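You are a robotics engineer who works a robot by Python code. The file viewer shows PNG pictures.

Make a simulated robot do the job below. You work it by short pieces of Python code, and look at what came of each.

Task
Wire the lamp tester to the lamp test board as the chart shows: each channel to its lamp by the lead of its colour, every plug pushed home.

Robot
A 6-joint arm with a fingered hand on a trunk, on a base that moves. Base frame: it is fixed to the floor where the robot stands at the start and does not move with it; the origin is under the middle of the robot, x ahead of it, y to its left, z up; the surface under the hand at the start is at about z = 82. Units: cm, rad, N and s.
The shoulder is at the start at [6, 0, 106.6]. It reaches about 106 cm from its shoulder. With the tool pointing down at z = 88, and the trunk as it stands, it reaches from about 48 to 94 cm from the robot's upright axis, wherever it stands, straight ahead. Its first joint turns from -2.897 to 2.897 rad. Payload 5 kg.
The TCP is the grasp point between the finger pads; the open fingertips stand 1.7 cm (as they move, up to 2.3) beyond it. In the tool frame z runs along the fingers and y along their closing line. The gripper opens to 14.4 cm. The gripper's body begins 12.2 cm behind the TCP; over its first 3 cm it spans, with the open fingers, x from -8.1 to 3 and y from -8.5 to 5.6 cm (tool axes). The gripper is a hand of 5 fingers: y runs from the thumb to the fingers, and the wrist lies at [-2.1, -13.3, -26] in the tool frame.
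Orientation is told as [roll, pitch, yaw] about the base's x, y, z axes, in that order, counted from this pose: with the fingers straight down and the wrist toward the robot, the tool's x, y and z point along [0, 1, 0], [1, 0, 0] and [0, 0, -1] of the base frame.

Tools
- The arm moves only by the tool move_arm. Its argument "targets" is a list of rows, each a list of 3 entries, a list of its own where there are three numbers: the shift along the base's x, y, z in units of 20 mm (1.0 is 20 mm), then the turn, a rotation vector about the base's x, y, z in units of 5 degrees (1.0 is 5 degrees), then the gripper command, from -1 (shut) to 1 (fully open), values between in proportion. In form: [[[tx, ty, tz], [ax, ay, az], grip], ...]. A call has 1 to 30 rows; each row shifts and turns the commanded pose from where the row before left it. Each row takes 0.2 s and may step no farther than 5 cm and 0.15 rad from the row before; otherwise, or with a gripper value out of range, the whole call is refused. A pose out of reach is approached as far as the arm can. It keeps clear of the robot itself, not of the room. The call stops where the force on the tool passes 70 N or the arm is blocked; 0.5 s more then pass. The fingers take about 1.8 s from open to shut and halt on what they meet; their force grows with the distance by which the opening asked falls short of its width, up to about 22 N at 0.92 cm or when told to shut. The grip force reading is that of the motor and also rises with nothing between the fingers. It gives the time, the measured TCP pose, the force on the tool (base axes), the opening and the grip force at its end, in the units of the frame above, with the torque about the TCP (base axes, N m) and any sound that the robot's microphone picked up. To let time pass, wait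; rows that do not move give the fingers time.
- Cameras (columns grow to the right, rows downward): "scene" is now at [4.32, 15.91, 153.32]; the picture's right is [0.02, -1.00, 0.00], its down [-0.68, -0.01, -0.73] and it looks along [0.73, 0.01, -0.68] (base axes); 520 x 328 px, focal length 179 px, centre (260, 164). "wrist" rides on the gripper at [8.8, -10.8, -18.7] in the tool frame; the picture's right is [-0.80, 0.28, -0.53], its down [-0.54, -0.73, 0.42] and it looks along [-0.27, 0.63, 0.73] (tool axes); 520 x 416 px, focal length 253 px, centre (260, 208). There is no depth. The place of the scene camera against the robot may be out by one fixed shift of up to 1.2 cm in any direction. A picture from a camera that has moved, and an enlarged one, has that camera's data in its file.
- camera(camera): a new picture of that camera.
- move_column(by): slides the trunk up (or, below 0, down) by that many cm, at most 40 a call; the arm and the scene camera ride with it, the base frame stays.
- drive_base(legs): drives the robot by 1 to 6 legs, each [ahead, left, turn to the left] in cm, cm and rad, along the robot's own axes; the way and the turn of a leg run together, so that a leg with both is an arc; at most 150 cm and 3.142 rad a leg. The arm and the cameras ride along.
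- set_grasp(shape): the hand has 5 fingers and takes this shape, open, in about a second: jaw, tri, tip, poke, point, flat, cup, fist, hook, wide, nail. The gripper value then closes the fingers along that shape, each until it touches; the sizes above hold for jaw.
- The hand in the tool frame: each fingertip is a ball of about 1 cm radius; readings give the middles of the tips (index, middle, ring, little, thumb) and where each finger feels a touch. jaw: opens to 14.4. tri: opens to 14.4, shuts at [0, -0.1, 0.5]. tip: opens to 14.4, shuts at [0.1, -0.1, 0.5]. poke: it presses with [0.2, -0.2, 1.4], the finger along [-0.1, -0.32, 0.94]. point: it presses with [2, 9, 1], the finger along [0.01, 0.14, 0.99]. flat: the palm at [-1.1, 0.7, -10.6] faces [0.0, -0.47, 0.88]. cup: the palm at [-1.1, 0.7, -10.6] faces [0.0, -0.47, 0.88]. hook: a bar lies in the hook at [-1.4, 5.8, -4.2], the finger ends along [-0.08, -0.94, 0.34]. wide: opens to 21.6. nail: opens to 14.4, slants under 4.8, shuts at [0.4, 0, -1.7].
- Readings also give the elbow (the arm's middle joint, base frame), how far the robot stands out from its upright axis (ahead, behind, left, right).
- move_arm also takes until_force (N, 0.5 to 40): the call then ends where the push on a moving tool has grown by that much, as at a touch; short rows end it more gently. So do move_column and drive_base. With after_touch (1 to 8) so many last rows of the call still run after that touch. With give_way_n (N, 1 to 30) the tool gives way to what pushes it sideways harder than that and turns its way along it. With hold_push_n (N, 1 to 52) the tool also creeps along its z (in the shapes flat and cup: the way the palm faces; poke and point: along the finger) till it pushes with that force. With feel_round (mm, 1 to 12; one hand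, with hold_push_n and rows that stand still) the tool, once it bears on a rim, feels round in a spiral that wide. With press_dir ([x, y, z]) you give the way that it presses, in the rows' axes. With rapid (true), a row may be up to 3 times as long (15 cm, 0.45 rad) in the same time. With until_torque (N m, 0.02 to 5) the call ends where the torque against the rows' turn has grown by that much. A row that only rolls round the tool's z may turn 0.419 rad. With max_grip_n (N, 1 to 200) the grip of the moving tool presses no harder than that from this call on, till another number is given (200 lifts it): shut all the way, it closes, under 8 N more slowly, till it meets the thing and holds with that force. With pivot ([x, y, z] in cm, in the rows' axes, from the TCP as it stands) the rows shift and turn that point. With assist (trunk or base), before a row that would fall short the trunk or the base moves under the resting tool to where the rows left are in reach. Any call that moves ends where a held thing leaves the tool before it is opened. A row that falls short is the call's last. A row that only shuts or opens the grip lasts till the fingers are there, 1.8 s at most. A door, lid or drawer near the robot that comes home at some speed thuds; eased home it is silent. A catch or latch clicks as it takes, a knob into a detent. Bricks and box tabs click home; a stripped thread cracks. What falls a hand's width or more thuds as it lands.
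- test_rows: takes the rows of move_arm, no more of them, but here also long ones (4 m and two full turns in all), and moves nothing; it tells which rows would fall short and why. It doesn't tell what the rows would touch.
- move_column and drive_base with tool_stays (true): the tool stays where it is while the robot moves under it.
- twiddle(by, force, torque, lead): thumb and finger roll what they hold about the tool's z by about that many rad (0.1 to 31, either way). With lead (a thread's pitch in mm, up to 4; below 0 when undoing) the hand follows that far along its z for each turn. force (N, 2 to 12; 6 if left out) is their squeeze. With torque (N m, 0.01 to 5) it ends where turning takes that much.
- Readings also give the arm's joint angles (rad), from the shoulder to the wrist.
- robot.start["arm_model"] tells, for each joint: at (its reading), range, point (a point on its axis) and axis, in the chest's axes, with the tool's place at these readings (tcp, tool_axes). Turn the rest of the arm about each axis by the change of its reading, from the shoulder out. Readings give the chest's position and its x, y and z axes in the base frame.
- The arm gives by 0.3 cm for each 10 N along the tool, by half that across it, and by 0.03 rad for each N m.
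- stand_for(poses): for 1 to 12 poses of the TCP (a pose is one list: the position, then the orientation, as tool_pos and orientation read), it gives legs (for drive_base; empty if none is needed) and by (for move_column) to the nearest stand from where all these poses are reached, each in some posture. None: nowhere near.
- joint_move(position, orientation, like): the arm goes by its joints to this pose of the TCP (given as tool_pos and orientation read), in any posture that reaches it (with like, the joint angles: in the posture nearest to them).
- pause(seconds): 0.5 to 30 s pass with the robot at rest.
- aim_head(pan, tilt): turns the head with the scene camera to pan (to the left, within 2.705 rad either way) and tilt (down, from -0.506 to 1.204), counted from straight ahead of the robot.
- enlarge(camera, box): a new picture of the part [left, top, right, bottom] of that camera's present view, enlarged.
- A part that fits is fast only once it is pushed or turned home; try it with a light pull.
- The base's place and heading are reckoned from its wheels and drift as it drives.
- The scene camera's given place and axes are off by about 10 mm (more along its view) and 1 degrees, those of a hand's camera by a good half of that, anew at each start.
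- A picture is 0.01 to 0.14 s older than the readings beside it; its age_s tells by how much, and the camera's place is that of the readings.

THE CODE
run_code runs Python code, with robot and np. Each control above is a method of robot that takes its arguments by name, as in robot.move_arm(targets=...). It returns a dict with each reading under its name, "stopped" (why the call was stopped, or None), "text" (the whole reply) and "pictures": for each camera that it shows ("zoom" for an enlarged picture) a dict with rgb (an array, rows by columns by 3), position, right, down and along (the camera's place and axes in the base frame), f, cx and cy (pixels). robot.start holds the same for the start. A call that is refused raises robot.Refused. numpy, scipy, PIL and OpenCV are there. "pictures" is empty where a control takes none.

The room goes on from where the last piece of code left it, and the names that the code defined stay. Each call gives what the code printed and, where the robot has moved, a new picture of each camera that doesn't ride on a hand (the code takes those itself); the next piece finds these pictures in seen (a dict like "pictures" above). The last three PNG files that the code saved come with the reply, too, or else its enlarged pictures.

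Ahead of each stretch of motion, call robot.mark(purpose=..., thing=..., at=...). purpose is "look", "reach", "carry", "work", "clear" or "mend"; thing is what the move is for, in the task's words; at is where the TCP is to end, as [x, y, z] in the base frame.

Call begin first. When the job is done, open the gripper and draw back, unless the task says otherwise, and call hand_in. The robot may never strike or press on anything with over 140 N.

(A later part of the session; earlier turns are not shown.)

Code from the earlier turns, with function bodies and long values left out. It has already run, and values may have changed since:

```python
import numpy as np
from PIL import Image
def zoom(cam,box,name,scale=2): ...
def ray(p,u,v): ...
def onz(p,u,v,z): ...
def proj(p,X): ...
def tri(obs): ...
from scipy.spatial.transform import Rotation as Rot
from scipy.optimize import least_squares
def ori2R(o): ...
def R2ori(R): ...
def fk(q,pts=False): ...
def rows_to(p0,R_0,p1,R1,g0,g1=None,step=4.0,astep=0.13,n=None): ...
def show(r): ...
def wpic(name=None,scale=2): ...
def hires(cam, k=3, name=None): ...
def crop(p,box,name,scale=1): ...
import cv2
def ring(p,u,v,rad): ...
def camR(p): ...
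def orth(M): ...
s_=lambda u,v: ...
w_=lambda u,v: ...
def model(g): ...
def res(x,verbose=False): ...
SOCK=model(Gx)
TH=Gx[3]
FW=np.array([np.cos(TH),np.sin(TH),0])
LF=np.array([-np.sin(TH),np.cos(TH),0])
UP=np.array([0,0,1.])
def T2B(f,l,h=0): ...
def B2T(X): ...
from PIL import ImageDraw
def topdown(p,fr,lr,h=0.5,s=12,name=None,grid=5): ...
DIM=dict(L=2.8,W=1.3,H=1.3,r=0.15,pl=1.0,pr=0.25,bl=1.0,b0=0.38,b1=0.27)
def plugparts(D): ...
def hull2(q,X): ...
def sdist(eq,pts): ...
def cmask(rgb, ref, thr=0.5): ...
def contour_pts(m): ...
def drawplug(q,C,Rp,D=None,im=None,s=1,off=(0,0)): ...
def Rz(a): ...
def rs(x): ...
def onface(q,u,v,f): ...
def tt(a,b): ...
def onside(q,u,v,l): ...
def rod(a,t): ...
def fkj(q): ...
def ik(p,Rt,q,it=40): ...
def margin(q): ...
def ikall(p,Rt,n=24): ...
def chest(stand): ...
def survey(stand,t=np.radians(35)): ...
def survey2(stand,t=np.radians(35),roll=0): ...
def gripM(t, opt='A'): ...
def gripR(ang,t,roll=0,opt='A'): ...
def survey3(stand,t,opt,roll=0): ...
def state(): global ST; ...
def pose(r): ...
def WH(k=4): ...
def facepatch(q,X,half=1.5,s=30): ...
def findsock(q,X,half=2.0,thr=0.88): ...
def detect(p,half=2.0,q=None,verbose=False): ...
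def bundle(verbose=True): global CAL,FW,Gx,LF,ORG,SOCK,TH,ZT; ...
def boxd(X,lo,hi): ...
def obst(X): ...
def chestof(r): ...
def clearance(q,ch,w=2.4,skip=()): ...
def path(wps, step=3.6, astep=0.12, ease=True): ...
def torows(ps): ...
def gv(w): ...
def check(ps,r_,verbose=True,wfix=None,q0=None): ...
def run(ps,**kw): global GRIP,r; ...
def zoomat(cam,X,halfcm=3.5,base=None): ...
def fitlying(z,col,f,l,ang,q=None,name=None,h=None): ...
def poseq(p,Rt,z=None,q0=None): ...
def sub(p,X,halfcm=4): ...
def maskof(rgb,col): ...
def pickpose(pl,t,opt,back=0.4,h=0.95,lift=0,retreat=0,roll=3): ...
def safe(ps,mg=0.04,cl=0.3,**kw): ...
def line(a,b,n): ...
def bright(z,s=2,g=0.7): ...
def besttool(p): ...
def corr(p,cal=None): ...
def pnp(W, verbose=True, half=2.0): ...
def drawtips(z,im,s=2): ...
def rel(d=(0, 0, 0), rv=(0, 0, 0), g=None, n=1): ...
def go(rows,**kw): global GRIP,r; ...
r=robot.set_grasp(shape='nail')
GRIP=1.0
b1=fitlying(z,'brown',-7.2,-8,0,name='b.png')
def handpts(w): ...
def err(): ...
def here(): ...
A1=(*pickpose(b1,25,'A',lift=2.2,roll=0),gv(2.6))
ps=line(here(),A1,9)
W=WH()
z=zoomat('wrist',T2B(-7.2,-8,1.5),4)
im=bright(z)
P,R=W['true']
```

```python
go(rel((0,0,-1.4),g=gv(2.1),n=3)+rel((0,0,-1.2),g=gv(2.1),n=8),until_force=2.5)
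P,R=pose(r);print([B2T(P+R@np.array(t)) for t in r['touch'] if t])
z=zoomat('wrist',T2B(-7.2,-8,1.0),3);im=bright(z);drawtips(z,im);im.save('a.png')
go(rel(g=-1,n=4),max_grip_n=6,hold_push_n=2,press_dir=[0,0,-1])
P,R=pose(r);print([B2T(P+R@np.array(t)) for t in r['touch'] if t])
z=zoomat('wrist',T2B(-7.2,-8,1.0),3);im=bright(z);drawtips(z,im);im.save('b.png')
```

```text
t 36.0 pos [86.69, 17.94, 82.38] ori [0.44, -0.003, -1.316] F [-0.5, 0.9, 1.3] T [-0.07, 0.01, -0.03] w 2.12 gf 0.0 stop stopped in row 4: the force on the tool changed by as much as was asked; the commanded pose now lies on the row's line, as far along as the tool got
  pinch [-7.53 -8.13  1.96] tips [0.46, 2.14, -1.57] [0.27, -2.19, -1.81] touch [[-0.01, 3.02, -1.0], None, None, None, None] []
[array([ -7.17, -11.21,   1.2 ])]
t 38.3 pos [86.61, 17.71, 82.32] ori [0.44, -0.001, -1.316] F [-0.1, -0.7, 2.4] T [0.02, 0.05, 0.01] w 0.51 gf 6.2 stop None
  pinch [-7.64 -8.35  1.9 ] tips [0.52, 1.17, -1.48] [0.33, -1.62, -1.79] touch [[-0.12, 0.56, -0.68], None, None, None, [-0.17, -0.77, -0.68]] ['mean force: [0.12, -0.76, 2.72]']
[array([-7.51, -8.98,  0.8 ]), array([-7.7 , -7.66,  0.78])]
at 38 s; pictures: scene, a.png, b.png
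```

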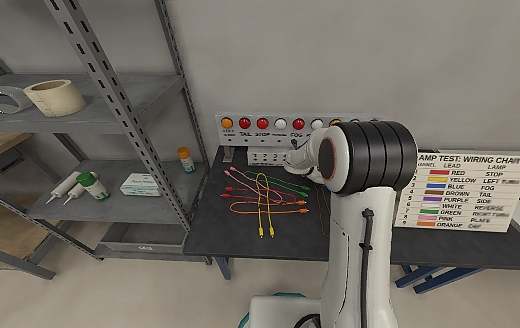

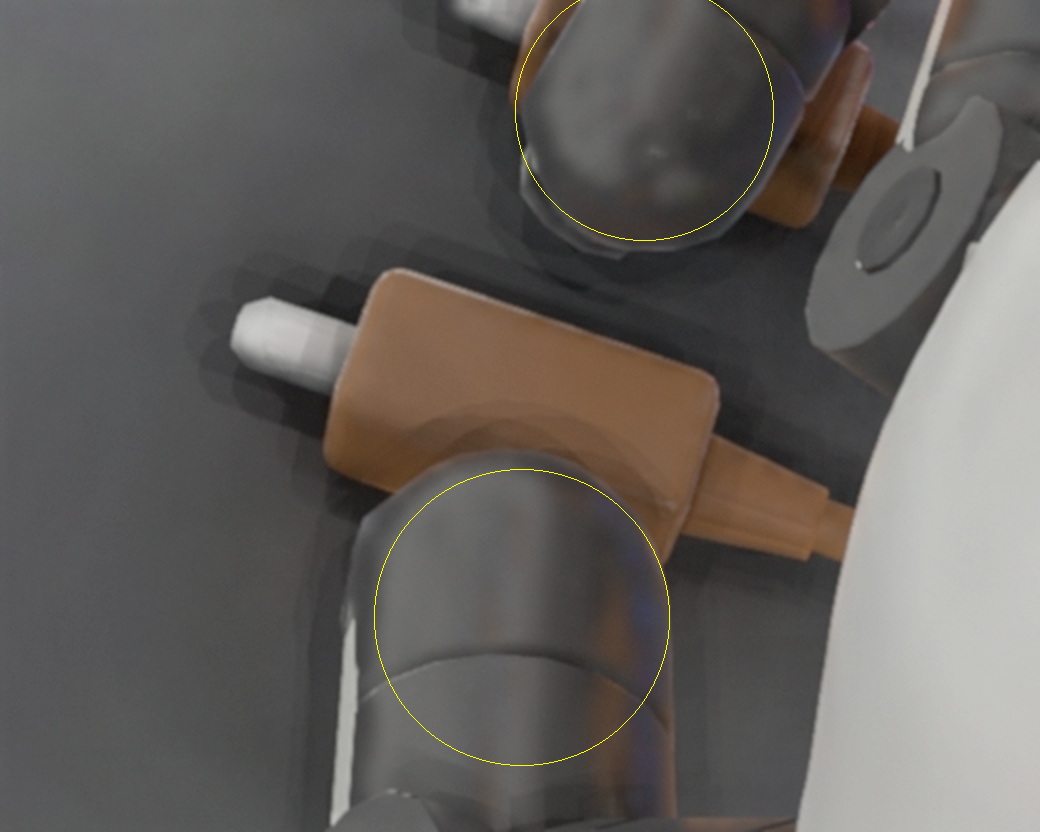

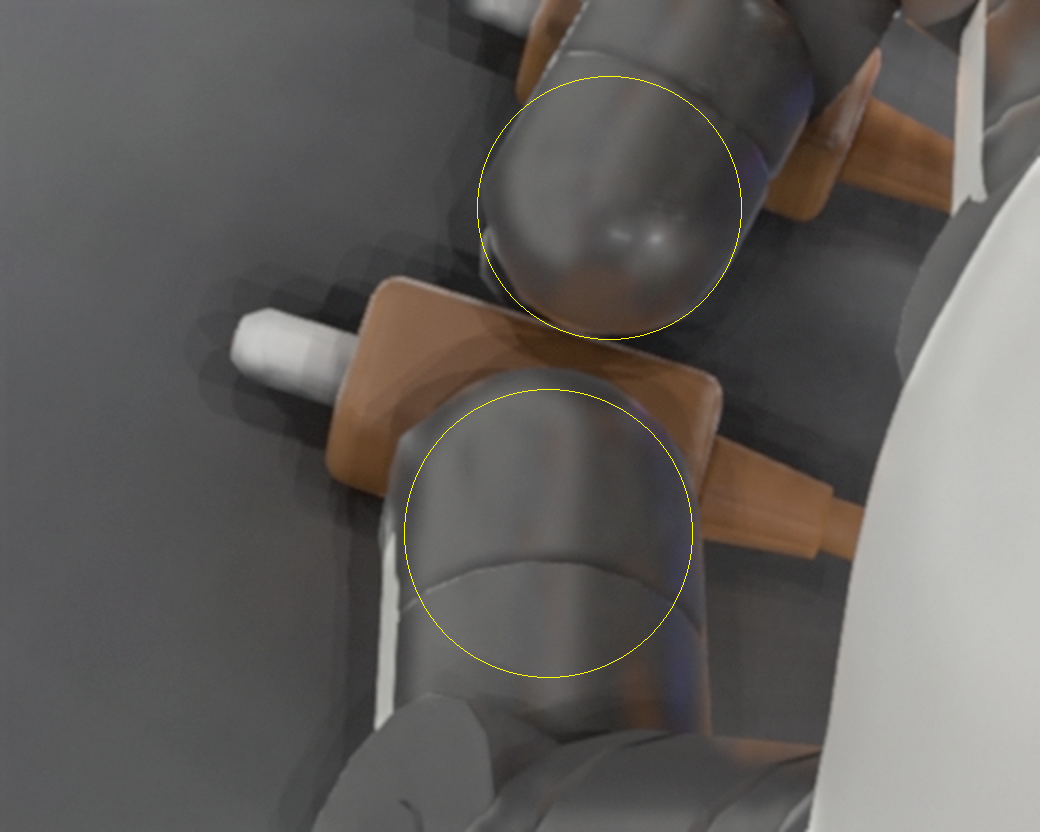

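```python
robot.mark(purpose='carry',thing='plug of the brown lead to channel 4',at=(SOCK[4]-FW*2).tolist())
go(rel(g=-1,n=2),max_grip_n=10)
P,R=pose(r)
ps=path([(P,R,-1),(P+UP*3,R,-1),(P+UP*15-FW*1.5+LF*1.5,R,-1)]);safe(ps,wfix=1.3)
run(ps);print(r['fingertips'],r['touch'])
z=zoomat('wrist',pose(r)[0]+pose(r)[1]@np.array([0.8,0,-0.3]),2.8);im=bright(z);drawtips(z,im);im.save('b.png')
wpic('a.png')
```

```text
t 39.1 pos [86.63, 17.68, 82.32] ori [0.44, -0.001, -1.316] F [0.3, 0.2, 2.0] T [-0.01, 0.01, -0.01] w 0.5 gf 9.6 stop None
  pinch [-7.62 -8.38  1.9 ] tips [0.52, 1.17, -1.48] [0.33, -1.62, -1.79] touch [[-0.08, 0.5, -0.67], None, None, None, [-0.15, -0.8, -0.64]] ['mean force: [0.09, -0.59, 2.5]']
rows 6 ik True margin 0.53 maxdq 0.10 min|q6| 0.79 end [-0.1   0.22  1.88 -1.2   0.99  2.03] clear [(2.5, 'table', 'idip'), (2.5, 'table', 'rdip'), (2.5, 'table', 'rpip'), (2.6, 'table', 'lpip')]
t 40.6 pos [84.77, 19.02, 97.29] ori [0.439, -0.005, -1.317] F [-0.4, -0.4, 0.1] T [0.0, -0.01, 0.02] w 0.46 gf 10.2 stop None
  table frame [-8.81 -6.82 15.2 ] miss [-0.16  0.07 -0.03] [-4. -0. -1.] q [-0.099, 0.218, 0.0, 1.885, -1.201, 0.993, 2.033]
[[0.52, 1.17, -1.48], [-1.18, -0.34, -8.29], [-3.53, -0.55, -9.25], [-5.21, -0.71, -10.06], [0.33, -1.62, -1.79]] [[-0.13, 0.47, -0.73], None, None, None, [-0.17, -0.73, -0.72]]
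at 41 s; pictures: scene, b.png, a.png
```

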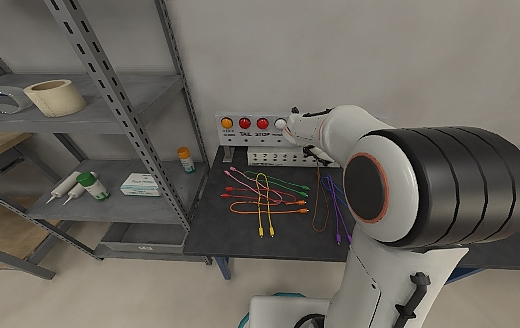

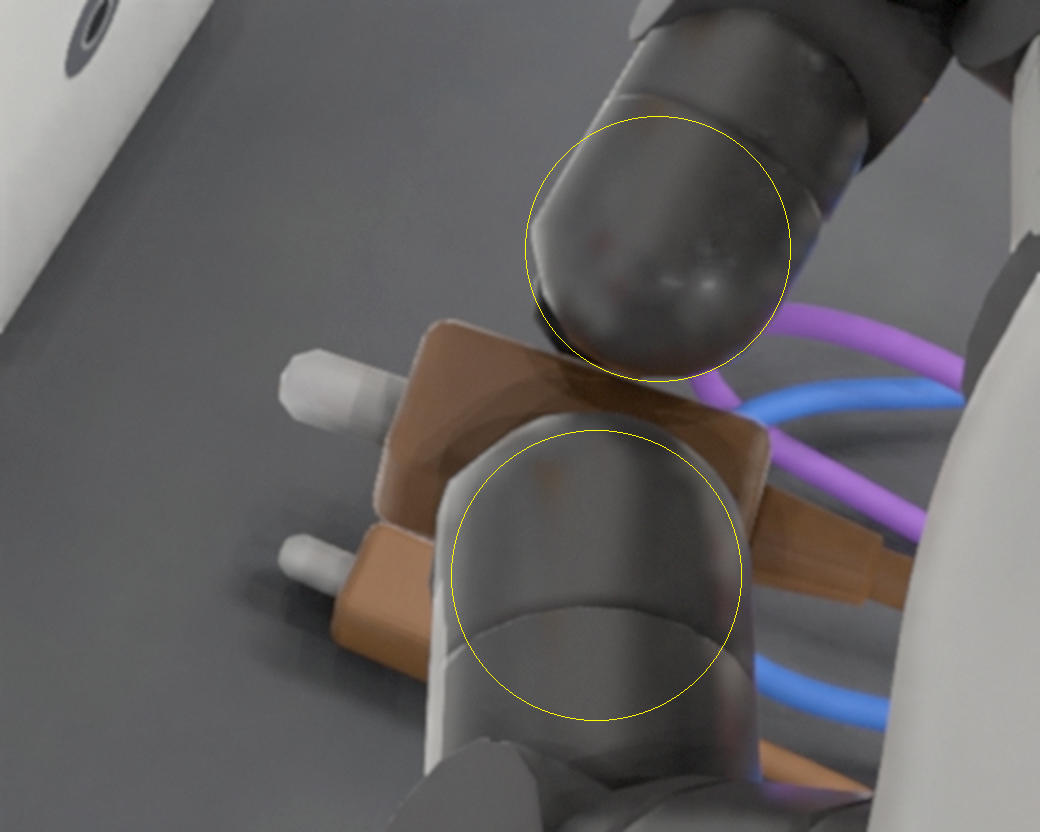

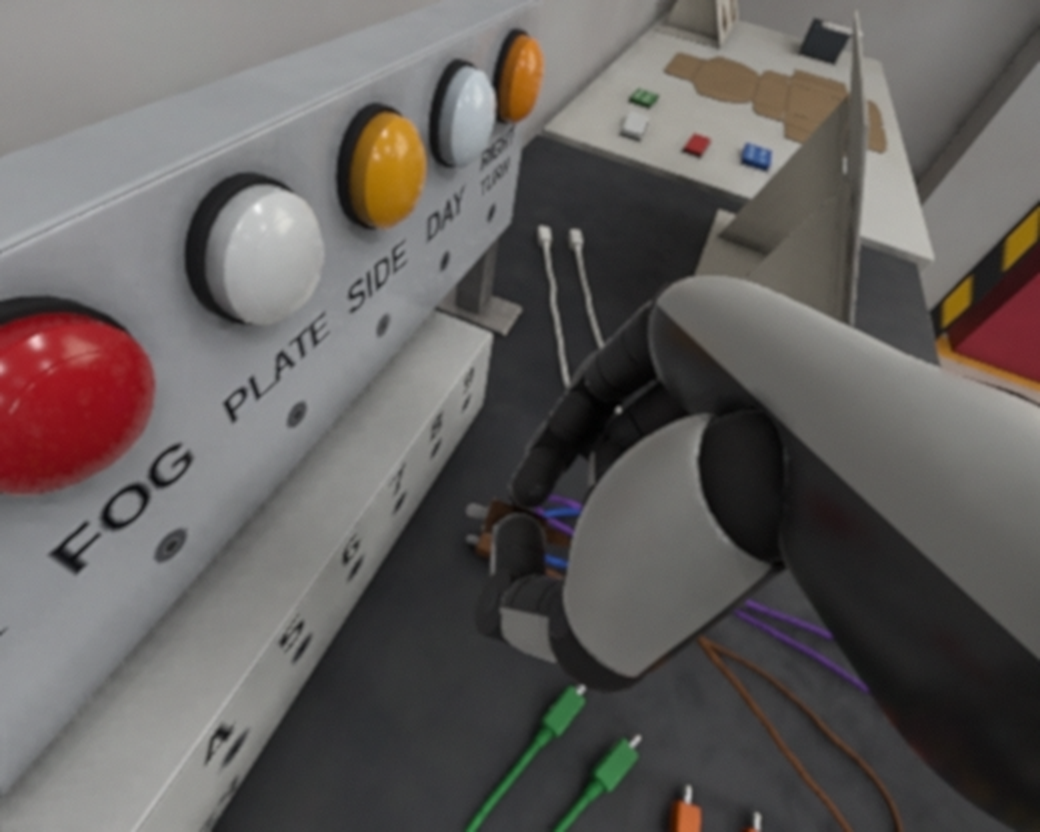

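```python
from scipy.ndimage import map_coordinates
def silpts(v,step):
    out=[];nn=[];c=v.mean(0)
    v2=np.r_[v,v[:1]];L=np.r_[0,np.cumsum(np.linalg.norm(np.diff(v2,axis=0),axis=1))]
    s=np.arange(0,L[-1],step);f=lambda s:np.c_[np.interp(s%L[-1],L,v2[:,0]),np.interp(s%L[-1],L,v2[:,1])]
    p=f(s);t=f(s+1.5)-f(s-1.5);n=np.c_[t[:,1],-t[:,0]];n/=np.linalg.norm(n,axis=1)[:,None];n*=np.sign(((p-c)*n).sum(1))[:,None]
    return p,n
def segd(p,a,b):
    t=np.clip((p-a)@(b-a)/((b-a)@(b-a)+1e-9),0,1);return np.linalg.norm(p-a-t[:,None]*(b-a),axis=1)
def fithand(z,col,t,opt='A',name='b.png',y0=None,init=None,bands=(0.3,0.2,0.12,0.08,0.06)):
    q=corr(z);P,R=besttool(z);parts=plugparts(DIM)
    Rn=gripM(np.radians(t),opt).T            # plug axes in the tool frame
    tc=r.get('touch') or [None]*5;ti,tt_=np.array(r['fingertips'][0]),np.array(r['fingertips'][4])
    if y0 is None: y0=(ti[1]+tt_[1])/2+YOFF
    C0=np.array([0.3,y0,-1.65])+Rn@np.array([0.4,0,-1.1])
    def mk(x): return C0+x[:3],Rn@Rot.from_rotvec(x[3:]).as_matrix()
    def hulls(x):
        C,Rp=mk(x);return [hull2(q,P+(C+pt@Rp.T)@R.T) for pt in parts]
    sc=q['f']/((P+R@C0-q['position'])@q['along'])
    pj=lambda a:proj(q,P+R@np.array(a))
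    rad=lambda a,rr:rr*q['f']/((P+R@np.array(a)-q['position'])@q['along'])
    occ=lambda p:(segd(p,pj(tt_),pj(tt_+[-.1,-2.9,-.5]))<rad(tt_,1.27))|(segd(p,pj(ti),pj(ti+[0,1.7,-1.7]))<rad(ti,1.08))
    img=cv2.GaussianBlur(z['rgb'].astype(np.float32),(0,0),1.0);x=np.zeros(6) if init is None else np.array(init,float)
    if init is None:   # coarse: slide the outline over the colour mask
        m=maskof(z['rgb'],col).astype(np.float32)*2-1;yy,xx=np.mgrid[:m.shape[0],:m.shape[1]];m[occ(np.c_[xx.ravel(),yy.ravel()]+.5).reshape(m.shape)]=0
        best=None
        for pit in np.radians(np.arange(-24,25,6)):
            x_=np.array([0,0,0,0,pit,0]);H=hulls(x_);c0=pj(C0);K=int(3*sc);tp=np.zeros((2*K+1,)*2,np.uint8)
            for h in H[:2]: cv2.fillConvexPoly(tp,np.round(h[0]-c0+K).astype(np.int32),1)
            tp=tp.astype(np.float32);s=cv2.filter2D(m,-1,tp,borderType=cv2.BORDER_CONSTANT);s[np.hypot(xx-c0[0],yy-c0[1])>1.1*sc]=-1e9
            j,i=np.unravel_index(s.argmax(),s.shape)
            if best is None or s[j,i]>best[0]: best=(s[j,i],pit,i,j)
        o,d=ray(q,best[2]+.5,best[3]+.5);o=R.T@(o-P);d=R.T@d;x=np.r_[o+d*(y0-o[1])/d[1]-C0,0,best[1],0]
    for band in bands:
        H=hulls(x);E=[]
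        for i,(v,eq) in enumerate(H):
            p,n=silpts(v,0.06*sc);k=~occ(p)&(p>3).all(1)&(p<np.array(img.shape[1::-1])-3).all(1)
            for j in range(3):
                if j!=i: k&=sdist(H[j][1],p)>0.07*sc
            if i==1: k&=np.abs(n@((pj(C0+Rn[:,0])-pj(C0))/np.linalg.norm(pj(C0+Rn[:,0])-pj(C0))))<0.6
            p,n=p[k],n[k];s=np.arange(-band*sc,band*sc+.1,0.5);g=p[:,None]+s[None,:,None]*n[:,None]
            val=np.stack([map_coordinates(img[...,c],[g[...,1]-.5,g[...,0]-.5],order=1,mode='nearest') for c in range(3)],-1)
            gr=np.linalg.norm(np.gradient(val,axis=1),axis=2)*np.exp(-0.5*(s/(band*sc))**2);a=gr.argmax(1);ok=(gr.max(1)>1.2)&(a>0)&(a<len(s)-1)
            E.append((p+s[a][:,None]*n)[ok])
        def f(x):
            H=hulls(x);C,Rp=mk(x)
            return np.concatenate([sdist(h[1],e)/sc/0.03 for h,e in zip(H,E)]+[[x[1]/0.012,x[3]/0.03,x[4]/0.1,x[5]/0.015]])
        so=least_squares(f,x,loss='soft_l1',f_scale=0.7,x_scale=[1,1,1,.3,.3,.3]);x=so.x
    C,Rp=mk(x);tip=C+Rp[:,0]*(DIM['L']/2+DIM['pl'])
    print('in hand: centre',C,'tip',tip,'roll,pitch,yaw',np.degrees(x[3:]).round(1),'n',[len(e) for e in E],'rms %.3f'%(0.03*np.std(so.fun[:-4])))
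    if name:
        im=bright(z);drawplug(q,P+R@C,R@Rp,im=im,s=2);d=ImageDraw.Draw(im)
        for e in np.concatenate(E): d.point(tuple(e*2),fill=(255,0,0))
        im.save(name)
    return dict(C=C,R=Rp,tip=tip,x=x)
YOFF=0.1
IH=fithand(z,'brown',25)
Rg=ori2R([0.44,-0.001,-1.316]);print('from the table',Rg.T@(T2B(-7.11,-8.31,0.62)-np.array([86.62,17.70,82.32])))
```

```text
in hand: centre [ 0.06 -0.13 -0.24] tip [ 2.15 -0.14  0.76] roll,pitch,yaw [-3.8  0.5  0.3] n [57, 25, 34] rms 0.016
from the table [ 0.23 -0.08 -0.32]
at 41 s; pictures: b.png
```

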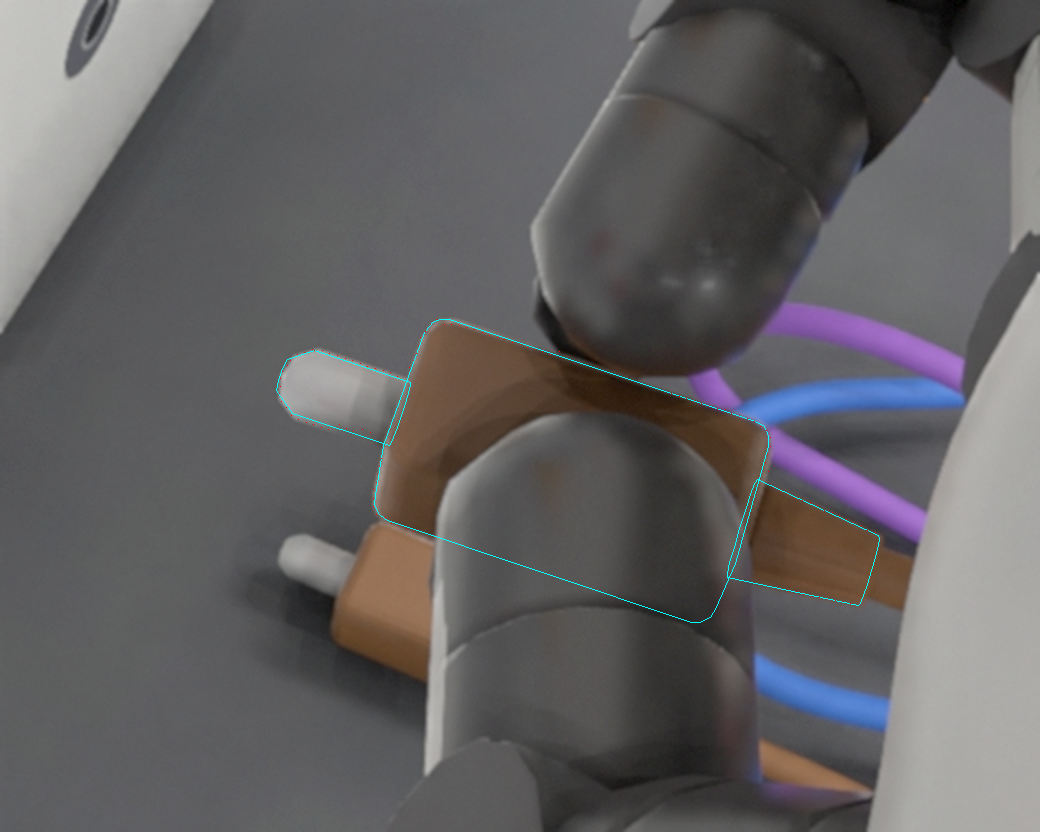

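```python
def align(a,b):
    c=np.cross(a,b);s=np.linalg.norm(c);return np.eye(3) if s<1e-9 else rod(c/s,np.arctan2(s,a@b))
def inspose(k,IH,t,opt='A',roll=0,gap=1.0,d=(0,0)):
    Rg=gripR(0,np.radians(t),np.radians(roll),opt);Rg=align(Rg@IH['R'][:,0],FW)@Rg
    return SOCK[k]-FW*gap+LF*d[0]+UP*d[1]-Rg@IH['tip'],Rg
def look(name=None):
    global W
    W=WH();pnp(W)
    if name: Image.fromarray(W['rgb']).resize((1300,1040),Image.LANCZOS).save(name)
    return W
def wz(X,half):
    z=zoomat('wrist',X,half)
    if 'true' in W and np.allclose(W['tool'][0],pose(r)[0]): z['true']=W['true']
    return z
def aim(k,col,t,opt='A',name='b.png',**kw):
    global IH,z
    P,R=W['true'] if 'true' in W else besttool(W)
    z=wz(P+R@(IH['C']+IH['R'][:,0]*1.0),3.0);IH=fithand(z,col,t,opt,name=name,init=IH['x'],**kw)
    e=B2T(P+R@IH['tip'])-B2T(SOCK[k]);ax=R@IH['R'][:,0]
    print('pin tip from socket (f,l,h)',e,'axis yaw %.1f pitch %.1f'%(np.degrees(ax@LF),np.degrees(ax[2])))
    return e
P,R=pose(r);A=inspose(4,IH,25)
ps=path([(P,R,-1),(A[0]-FW*3.5+UP*5-LF*3,A[1],-1),(A[0]-FW*1.5+UP*0.3,A[1],-1),(*A,-1)],step=3);safe(ps,wfix=1.0)
check(line((*A,-1),(A[0]+FW*2,A[1],-1),1),r,wfix=1.0)
run(ps);print(r['touch'])
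look('a.png');e=aim(4,'brown',25)
```

```text
rows 8 ik True margin 0.68 maxdq 0.07 min|q6| 1.00 end [-0.32  0.61  1.61 -1.26  1.18  2.3 ] clear [(2.8, 'tester', 'itip'), (2.9, 'tester', 'tip'), (2.9, 'tester', 'ttip'), (3.4, 'tester', 'idip')]
rows 1 ik True margin 0.70 maxdq 0.39 min|q6| 1.18 end [-0.31  0.66  1.53 -1.26  1.19  2.26] clear [(0.8, 'tester', 'itip'), (0.9, 'tester', 'tip'), (0.9, 'tester', 'ttip'), (1.4, 'tester', 'idip')]
t 42.6 pos [88.69, 31.62, 85.98] ori [0.437, 0.001, -1.431] F [0.1, -0.2, 0.0] T [-0.01, -0.01, 0.02] w 0.46 gf 9.8 stop None
  table frame [-3.09  5.08  3.89] miss [ 0.18  0.03 -0.13] [-0.  8. -1.] q [-0.312, 0.611, 0.0, 1.604, -1.257, 1.178, 2.288]
[[-0.11, 0.51, -0.71], None, None, None, [-0.23, -0.76, -0.67]]
pnp 5 sockets; shift [ 0.23 -0.04  0.09] rot [ 1.6  0.5 -1.1] rms 0.58 sd [0.03 0.02 0.03]
in hand: centre [ 0.06 -0.13 -0.24] tip [ 2.19 -0.2   0.66] roll,pitch,yaw [-1.9 -2.1  1.7] n [58, 26, 35] rms 0.017
pin tip from socket (f,l,h) [-0.56  0.1   0.14] axis yaw 1.3 pitch 2.2
at 43 s; pictures: scene, a.png, b.png
```

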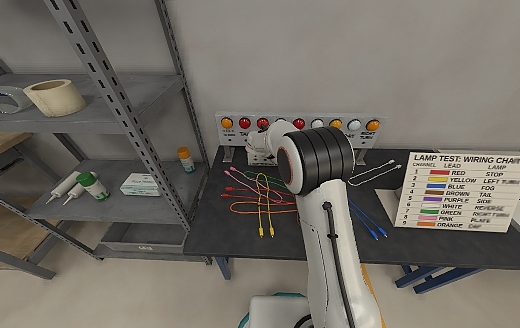

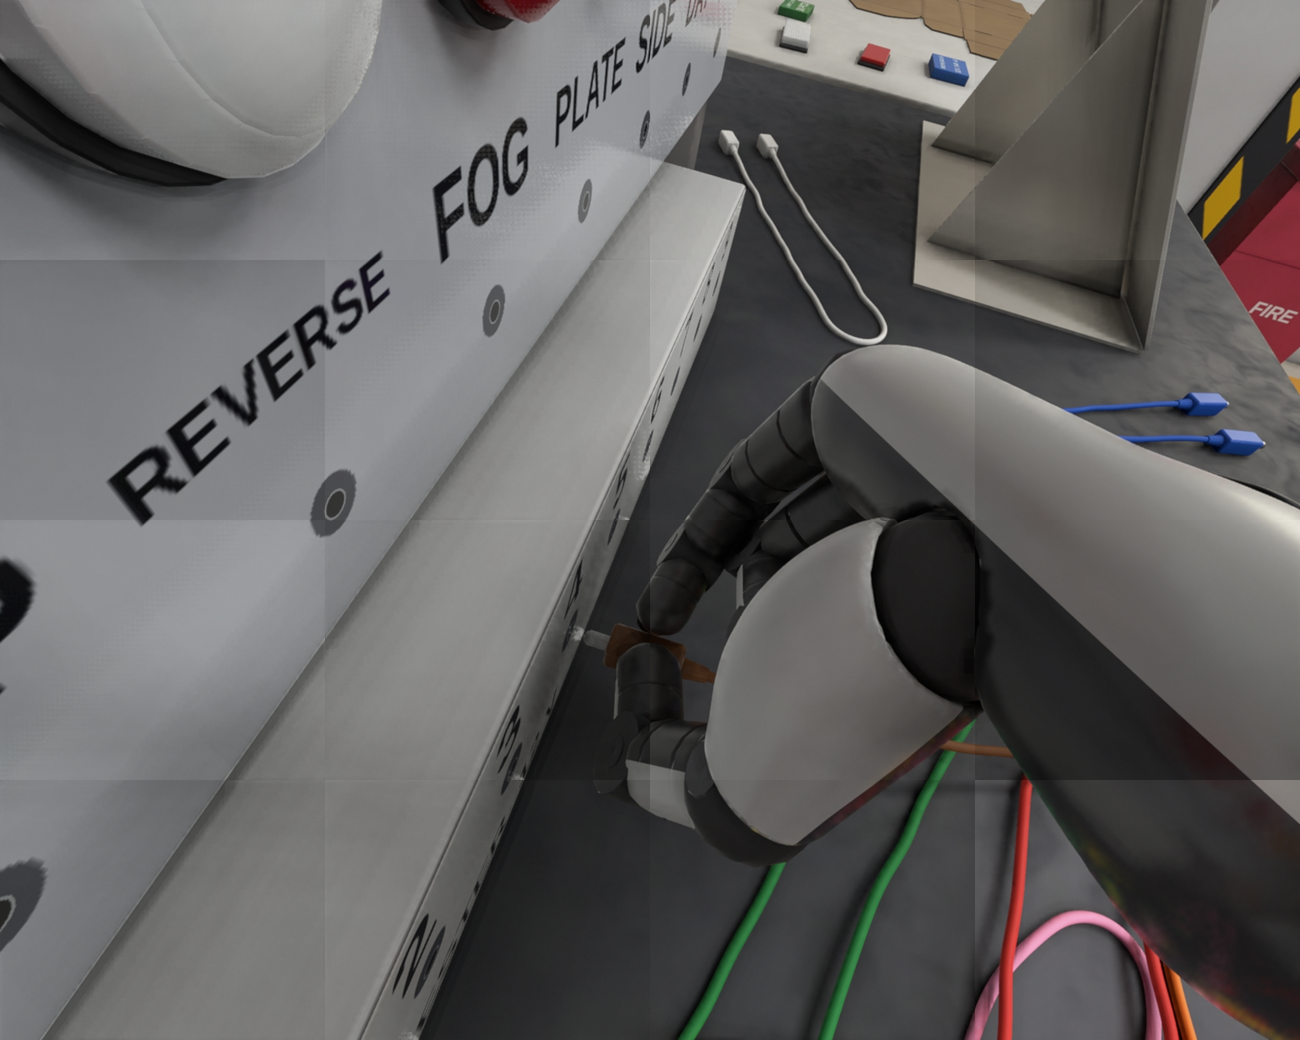

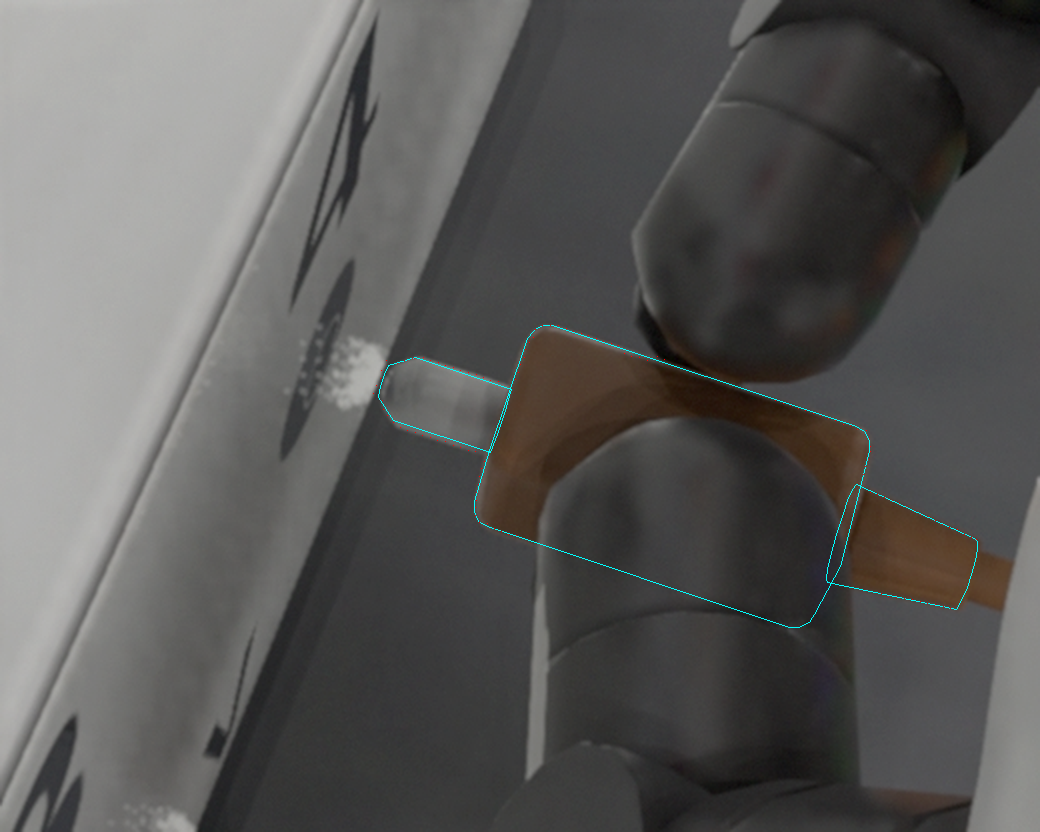

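```python
robot.mark(purpose='work',thing='plug of the brown lead into channel 4',at=inspose(4,IH,25,gap=-0.95)[0].tolist())
r0=pose(r)[0]
go(rel((0.1,-0.06,-0.09))+rel((1.6,0,0),n=12),until_force=4)
print(r['text'])
look();e=aim(4,'brown',25)
```

```text
t 45.1 pos [89.65, 31.62, 85.95] ori [0.441, 0.003, -1.43] F [0.9, 0.7, -0.8] T [0.0, 0.01, 0.0] w 0.46 gf 10.0 stop stopped in row 10: the force on the tool changed by as much as was asked; the commanded pose now lies on the row's line, as far along as the tool got
  pinch [-2.6   5.01  5.53] tips [0.52, 1.17, -1.48] [0.33, -1.62, -1.79] touch [[-0.26, 0.51, -0.71], None, None, None, [-0.29, -0.86, -0.73]] []
clock: 45.1
tool_pos: [89.65, 31.62, 85.95]
orientation: [0.441, 0.003, -1.43]
contact_force: [0.9, 0.7, -0.8]
wrist_torque: [0.0, 0.01, 0.0]
gripper_width: 0.46
grasp_force: 10.0
shape: nail
fingertips: [[0.52, 1.17, -1.48], [-1.18, -0.34, -8.29], [-3.53, -0.55, -9.25], [-5.21, -0.71, -10.06], [0.33, -1.62, -1.79]]
touch: [[-0.26, 0.51, -0.71], -, -, -, [-0.29, -0.86, -0.73]]
joint angles: [-0.307, 0.63, 0.0, 1.574, -1.255, 1.178, 2.274]
elbow: [43.14, 27.07, 129.79]
joints allow a turn about the tool's z of: [2.094, -1.396]
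trunk travel left (down, up): [-44.6, 14.4]
robot x, y, heading: [15.85, 15.44, 0.158]
stands out: [76.8, 31.9, 31.9, 31.9]
chest position: [15.73, 15.54, 103.68]
chest axes: [[0.9877, 0.1563, -0.0015], [-0.1563, 0.9877, -0.0009], [0.0013, 0.0011, 1.0]]
head pan, tilt: [0.016, 0.752]
stopped in row 10: the force on the tool changed by as much as was asked; the commanded pose now lies on the row's line, as far along as the tool got
pnp 5 sockets; shift [ 0.15 -0.02  0.15] rot [ 0.1  0.1 -0.5] rms 0.54 sd [0.03 0.02 0.03]
in hand: centre [ 0.39 -0.35 -0.48] tip [ 2.52 -0.43  0.45] roll,pitch,yaw [-5.1 -1.6  2. ] n [47, 21, 35] rms 0.023
pin tip from socket (f,l,h) [0.54 0.23 0.44] axis yaw 1.8 pitch 1.8
at 45 s; pictures: scene, b.png
```

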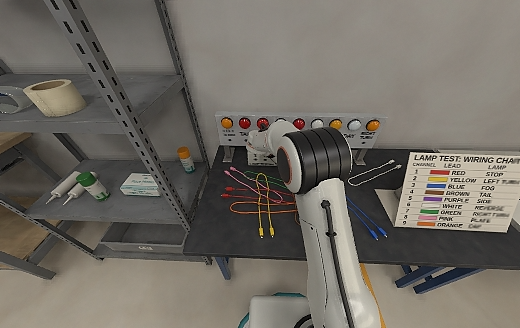

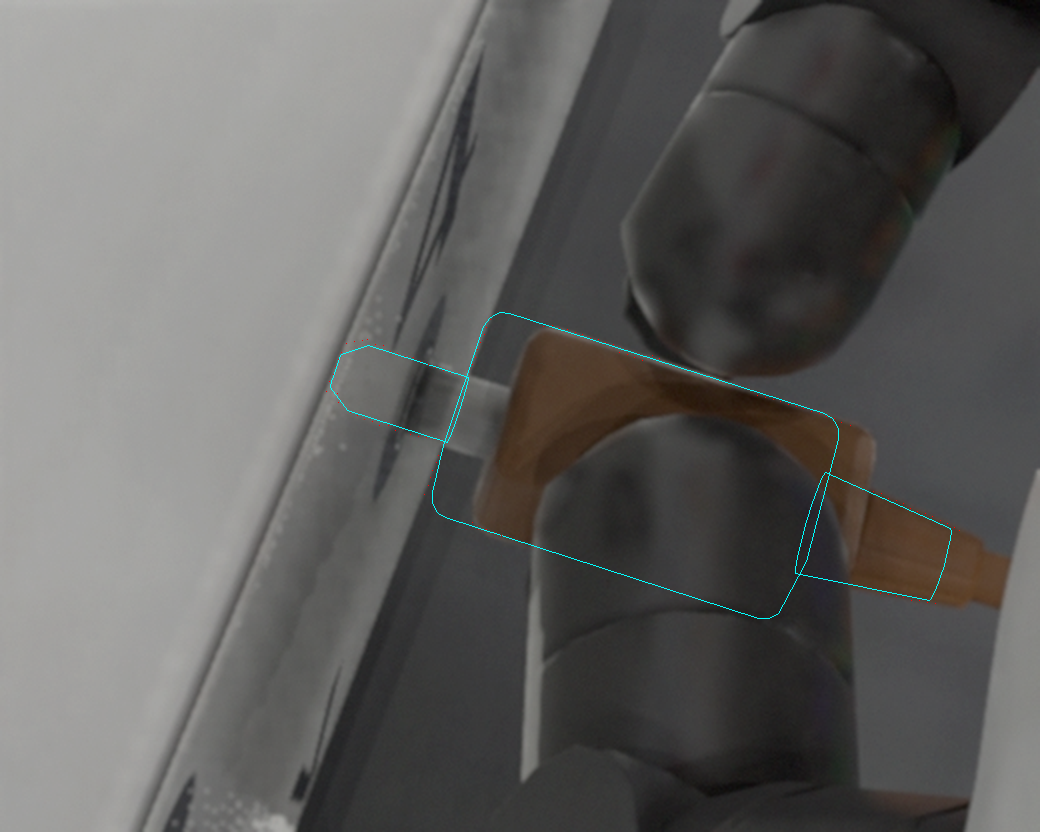

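```python
go(rel(g=-1,n=2),max_grip_n=16)
go(rel(g=-1,n=4),hold_push_n=10,feel_round=2,press_dir=FW.tolist())
print(r['text'])
look();P,R=W['true']
z=wz(P+R@(IH['C']+IH['R'][:,0]*1.0),3.0);im=bright(z);drawplug(corr(z),SOCK[4]-FW*DIM['L']/2,Rz(TH),im=im,s=2);im.save('b.png')
```

```text
t 45.8 pos [89.5, 31.84, 85.94] ori [0.441, 0.003, -1.43] F [-0.7, 1.4, 1.0] T [-0.02, -0.02, -0.02] w 0.29 gf 16.2 stop None
  pinch [-2.71  5.25  5.52] tips [0.52, 1.17, -1.48] [0.33, -1.64, -1.68] touch [[-0.19, 0.53, -0.73], None, None, None, [-0.3, -0.81, -0.63]] ['mean force: [-0.04, 0.51, -0.08]']
t 52.7 pos [90.81, 32.04, 86.18] ori [0.46, 0.009, -1.429] F [-2.8, 1.4, -0.9] T [0.01, -0.05, 0.04] w 0.35 gf 16.0 stop stopped in row 4: it sank and bears again, or is held from two sides; the commanded pose is now the measured one
  pinch [-1.42  5.25  5.75] tips [0.51, 1.17, -1.45] [0.33, -1.64, -1.68] touch [[-0.07, 0.56, -0.69], None, None, None, [0.03, -0.86, -0.55]] ['mean force: [-6.07, -0.39, 0.57]']
clock: 52.7
tool_pos: [90.81, 32.04, 86.18]
orientation: [0.46, 0.009, -1.429]
contact_force: [-2.8, 1.4, -0.9]
mean force: [-6.07, -0.39, 0.57]
wrist_torque: [0.01, -0.05, 0.04]
gripper_width: 0.35
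grasp_force: 16.0
shape: nail
fingertips: [[0.51, 1.17, -1.45], [-1.18, -0.34, -8.29], [-3.53, -0.55, -9.25], [-5.21, -0.71, -10.06], [0.33, -1.64, -1.68]]
touch: [[-0.07, 0.56, -0.69], -, -, -, [0.03, -0.86, -0.55]]
joint angles: [-0.302, 0.649, 0.0, 1.543, -1.257, 1.169, 2.283]
elbow: [43.37, 27.25, 129.63]
joints allow a turn about the tool's z of: [2.094, -1.396]
the tool went since the first touch: [1.13, 0.31, 0.19]
trunk travel left (down, up): [-44.6, 14.4]
robot x, y, heading: [15.86, 15.44, 0.158]
stands out: [78.0, 31.9, 31.9, 31.9]
chest position: [15.72, 15.54, 103.68]
chest axes: [[0.9877, 0.1562, -0.0013], [-0.1562, 0.9877, -0.0009], [0.0012, 0.0011, 1.0]]
head pan, tilt: [0.016, 0.752]
stopped in row 4: it sank and bears again, or is held from two sides; the commanded pose is now the measured one
pnp 5 sockets; shift [ 0.14 -0.03  0.08] rot [ 0.7  0.3 -0.7] rms 0.45 sd [0.02 0.02 0.03]
at 53 s; pictures: scene, b.png
```

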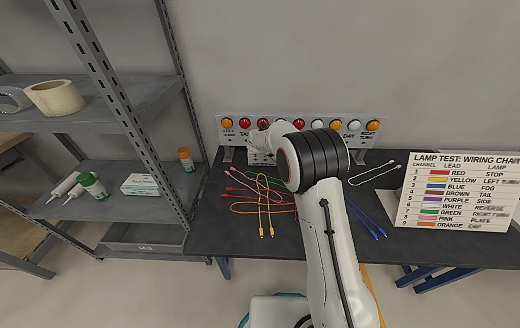

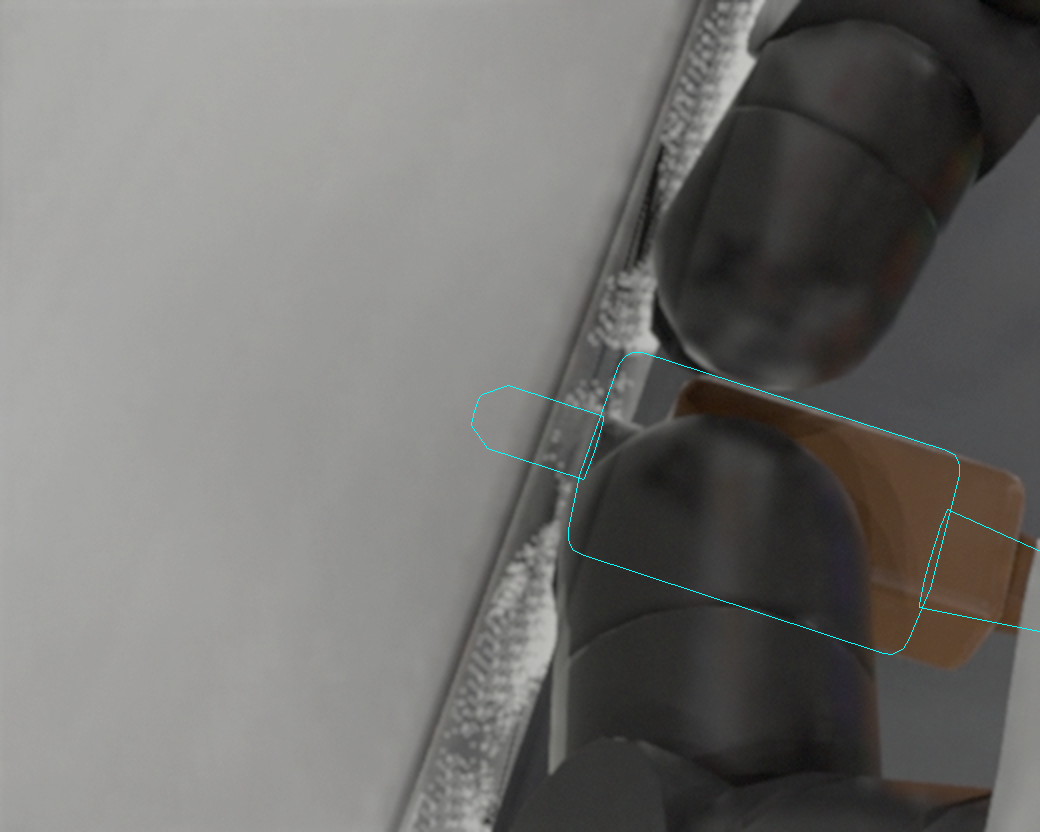

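```python
robot.mark(purpose='mend',thing='plug of the brown lead in channel 4',at=inspose(4,IH,25,gap=-0.95)[0].tolist())
P,R=W['true'];pin=B2T(P+R@np.array([0.42,-0.2,-1.57]));print(pin,B2T(SOCK[4]))
tg=B2T(SOCK[4])+[-0.5-1.375-0.4,0,0.25];d=tg-pin;print(d)
go(rel((-0.15,0,0),g=gv(1.9))+rel(g=gv(1.9),n=2)+rel(d+[0.15,0,0],g=gv(1.9),n=3))
look();P,R=W['true']
z=wz(SOCK[4]-FW*1.5,3.0);im=bright(z);drawplug(corr(z),SOCK[4]-FW*DIM['L']/2,Rz(TH),im=im,s=2);drawtips(z,im);im.save('b.png')
print([B2T(P+R@np.array(r['fingertips'][i])) for i in (0,4)])
```

```text
[-1.04  5.32  5.77] [-0.    5.2   4.26]
[-1.23 -0.12 -1.25]
t 54.3 pos [89.68, 31.79, 84.93] ori [0.462, 0.009, -1.431] F [-0.5, -0.1, 0.0] T [-0.02, 0.01, -0.03] w 2.03 gf 0.0 stop None
  pinch [-2.58  5.17  4.5 ] tips [0.48, 2.01, -1.62] [0.32, -2.14, -1.83] touch None []
pnp 5 sockets; shift [0.18 0.03 0.1 ] rot [-0.1  0.2 -1.4] rms 0.40 sd [0.03 0.02 0.03]
[array([-2.17,  3.09,  4.57]), array([-2.37,  7.24,  4.73])]
at 54 s; pictures: scene, b.png
```

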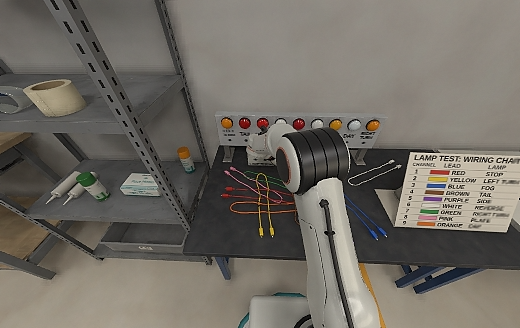

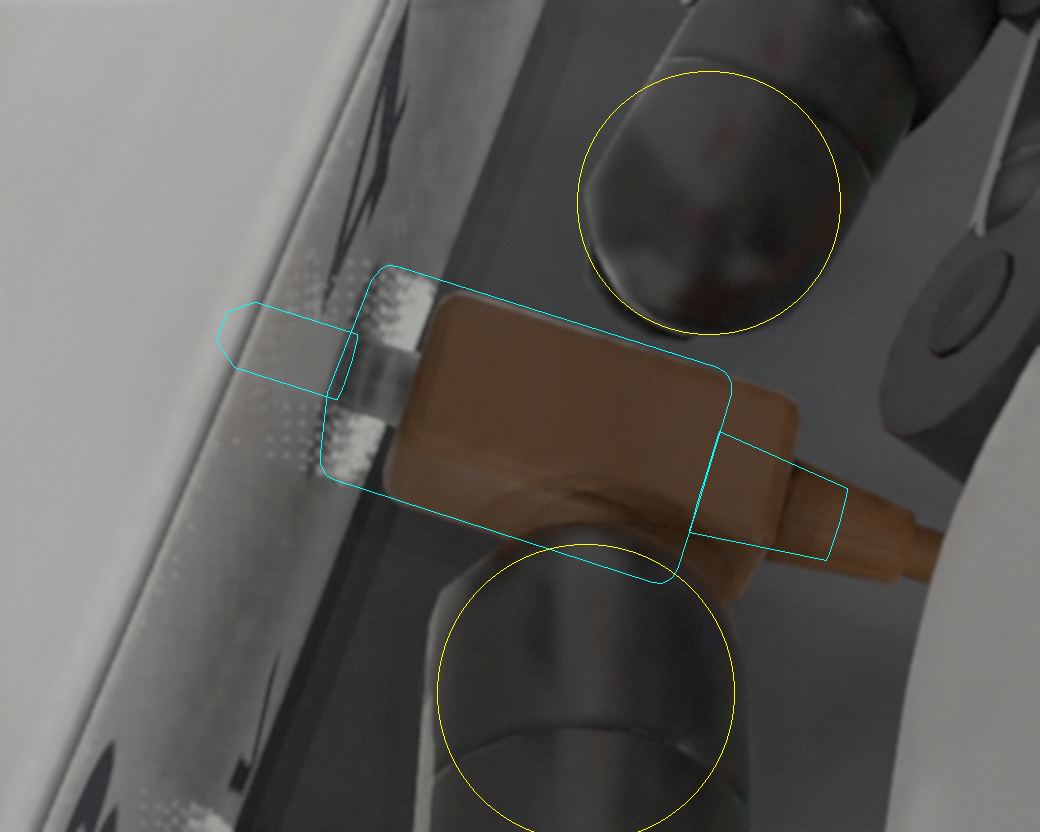

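```python
robot.mark(purpose='work',thing='plug of the brown lead into channel 4',at=inspose(4,IH,25,gap=-0.95)[0].tolist())
go(rel((0,0,-0.1),g=GRIP)+rel(g=-1,n=3),max_grip_n=200)
go(rel((1.2,0,0),n=8),until_force=16)
print(r['text'])
look();P,R=W['true']
z=wz(SOCK[4]-FW*1.5,3.0);im=bright(z);drawplug(corr(z),SOCK[4]-FW*DIM['L']/2,Rz(TH),im=im,s=2);drawtips(z,im);im.save('b.png')
print([B2T(P+R@np.array(r['fingertips'][i])) for i in (0,4)])
```

```text
t 56.4 pos [89.64, 31.66, 84.8] ori [0.46, 0.009, -1.431] F [0.6, 0.9, 0.5] T [-0.03, -0.01, -0.03] w 0.66 gf 22.1 stop None
  pinch [-2.63  5.04  4.37] tips [0.51, 1.19, -1.57] [0.35, -1.61, -1.85] touch [[0.41, 0.44, -1.6], None, None, None, [0.31, -0.76, -1.95]] ['mean force: [0.16, -0.09, 0.01]']
t 58.5 pos [90.06, 31.75, 84.72] ori [0.463, 0.009, -1.435] F [-6.9, -2.1, 1.4] T [0.03, -0.14, 0.0] w 0.69 gf 22.5 stop stopped in row 8: the force on the tool changed by as much as was asked; the commanded pose now lies on the row's line, as far along as the tool got
  pinch [-2.21  5.07  4.29] tips [0.51, 1.19, -1.57] [0.02, -1.6, -1.94] touch [[0.43, 0.52, -1.59], None, None, None, [0.13, -0.78, -1.91]] []
clock: 58.5
tool_pos: [90.06, 31.75, 84.72]
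orientation: [0.463, 0.009, -1.435]
contact_force: [-6.9, -2.1, 1.4]
wrist_torque: [0.03, -0.14, 0.0]
gripper_width: 0.69
grasp_force: 22.5
shape: nail
fingertips: [[0.51, 1.19, -1.57], [-1.2, -0.33, -8.43], [-3.49, -0.65, -9.25], [-5.17, -0.83, -9.99], [0.02, -1.6, -1.94]]
touch: [[0.43, 0.52, -1.59], -, -, -, [0.13, -0.78, -1.91]]
joint angles: [-0.305, 0.649, 0.0, 1.585, -1.271, 1.148, 2.339]
elbow: [43.43, 27.56, 129.58]
joints allow a turn about the tool's z of: [2.094, -1.396]
trunk travel left (down, up): [-44.6, 14.4]
robot x, y, heading: [15.87, 15.44, 0.158]
stands out: [76.9, 31.9, 31.9, 31.9]
chest position: [15.69, 15.52, 103.68]
chest axes: [[0.9877, 0.1562, -0.0009], [-0.1562, 0.9877, -0.0008], [0.0008, 0.0009, 1.0]]
head pan, tilt: [0.016, 0.752]
stopped in row 8: the force on the tool changed by as much as was asked; the commanded pose now lies on the row's line, as far along as the tool got
pnp 9 sockets; shift [ 0.11 -0.02  0.07] rot [ 0.2  1.1 -2.5] rms 0.51 sd [0.02 0.02 0.02]
[array([-1.94,  3.75,  4.38]), array([-2.5 ,  6.55,  4.52])]
at 58 s; pictures: scene, b.png
```

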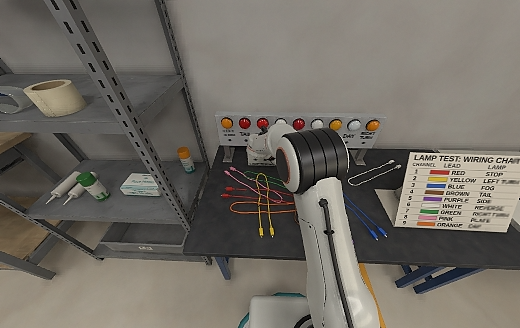

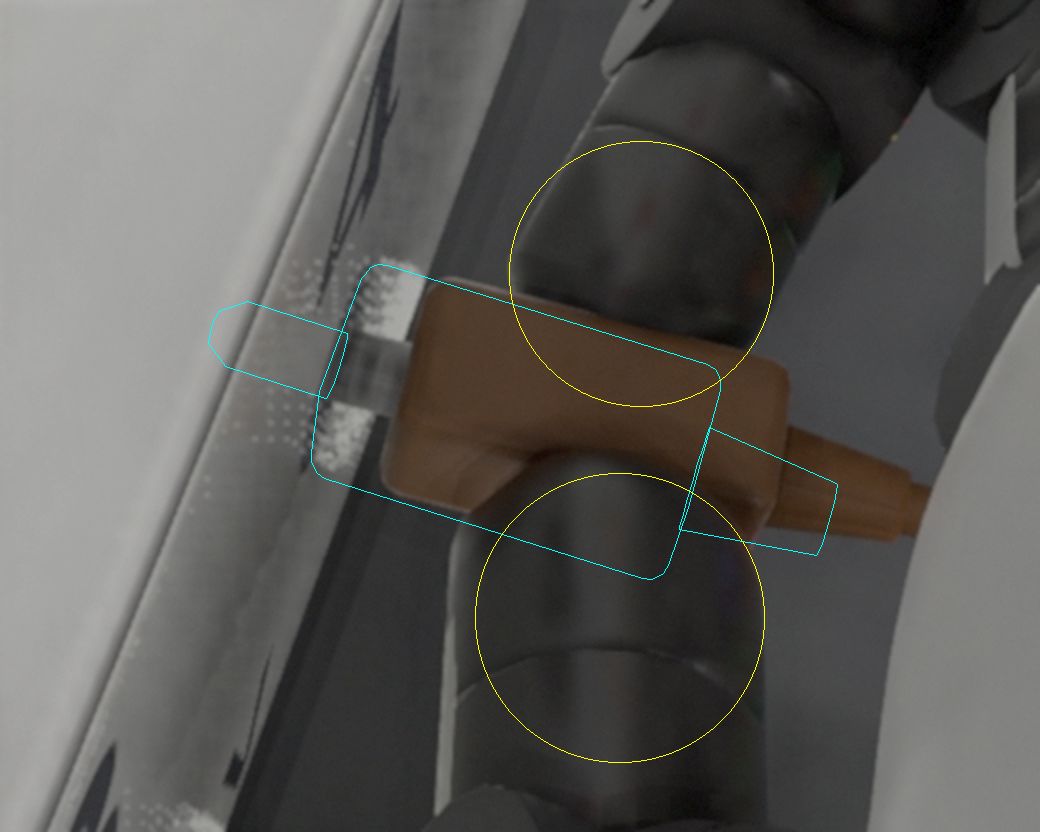

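```python
def circle(rad,n=8,turns=1):
    pts=[np.zeros(2)]+[rad*np.array([np.cos(a),np.sin(a)]) for a in np.arange(n*turns+1)*2*np.pi/n]+[np.zeros(2)]
    return sum([rel((0,*(b-a))) for a,b in zip(pts[:-1],pts[1:])],[])
def TF(v): v=np.array(v,float);return np.array([v@FW,v@LF,v[2]])
go(rel((0,0.13,0.0),n=2)+rel(n=3),hold_push_n=12,press_dir=FW.tolist());print(TF(r['mean force']))
def seat(k,name='b.png'):
    global z
    look();P,R=W['true']
    z=wz(SOCK[k]-FW*1.5,3.0);im=bright(z);drawplug(corr(z),SOCK[k]-FW*DIM['L']/2,Rz(TH),im=im,s=2);drawtips(z,im);im.save(name)
    print('tips',[B2T(P+R@np.array(r['fingertips'][i]))-B2T(SOCK[k]) for i in (0,4)])
seat(4)
```

```text
t 59.6 pos [89.96, 31.83, 84.73] ori [0.462, 0.009, -1.439] F [-10.7, -5.4, 0.8] T [0.06, -0.19, -0.03] w 0.69 gf 21.8 stop None
  pinch [-2.3   5.17  4.3 ] tips [0.45, 1.17, -1.62] [0.02, -1.6, -1.94] touch [[0.43, 0.44, -1.55], None, None, None, [0.28, -0.76, -1.89]] ['mean force: [-10.34, -3.98, 1.15]']
[-10.81  -2.43   1.15]
pnp 5 sockets; shift [ 0.13 -0.06  0.05] rot [ 1.2  0.4 -1.8] rms 0.44 sd [0.03 0.02 0.03]
tips [array([-1.97, -1.36,  0.13]), array([-2.46,  1.42,  0.25])]
at 60 s; pictures: scene, b.png
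```

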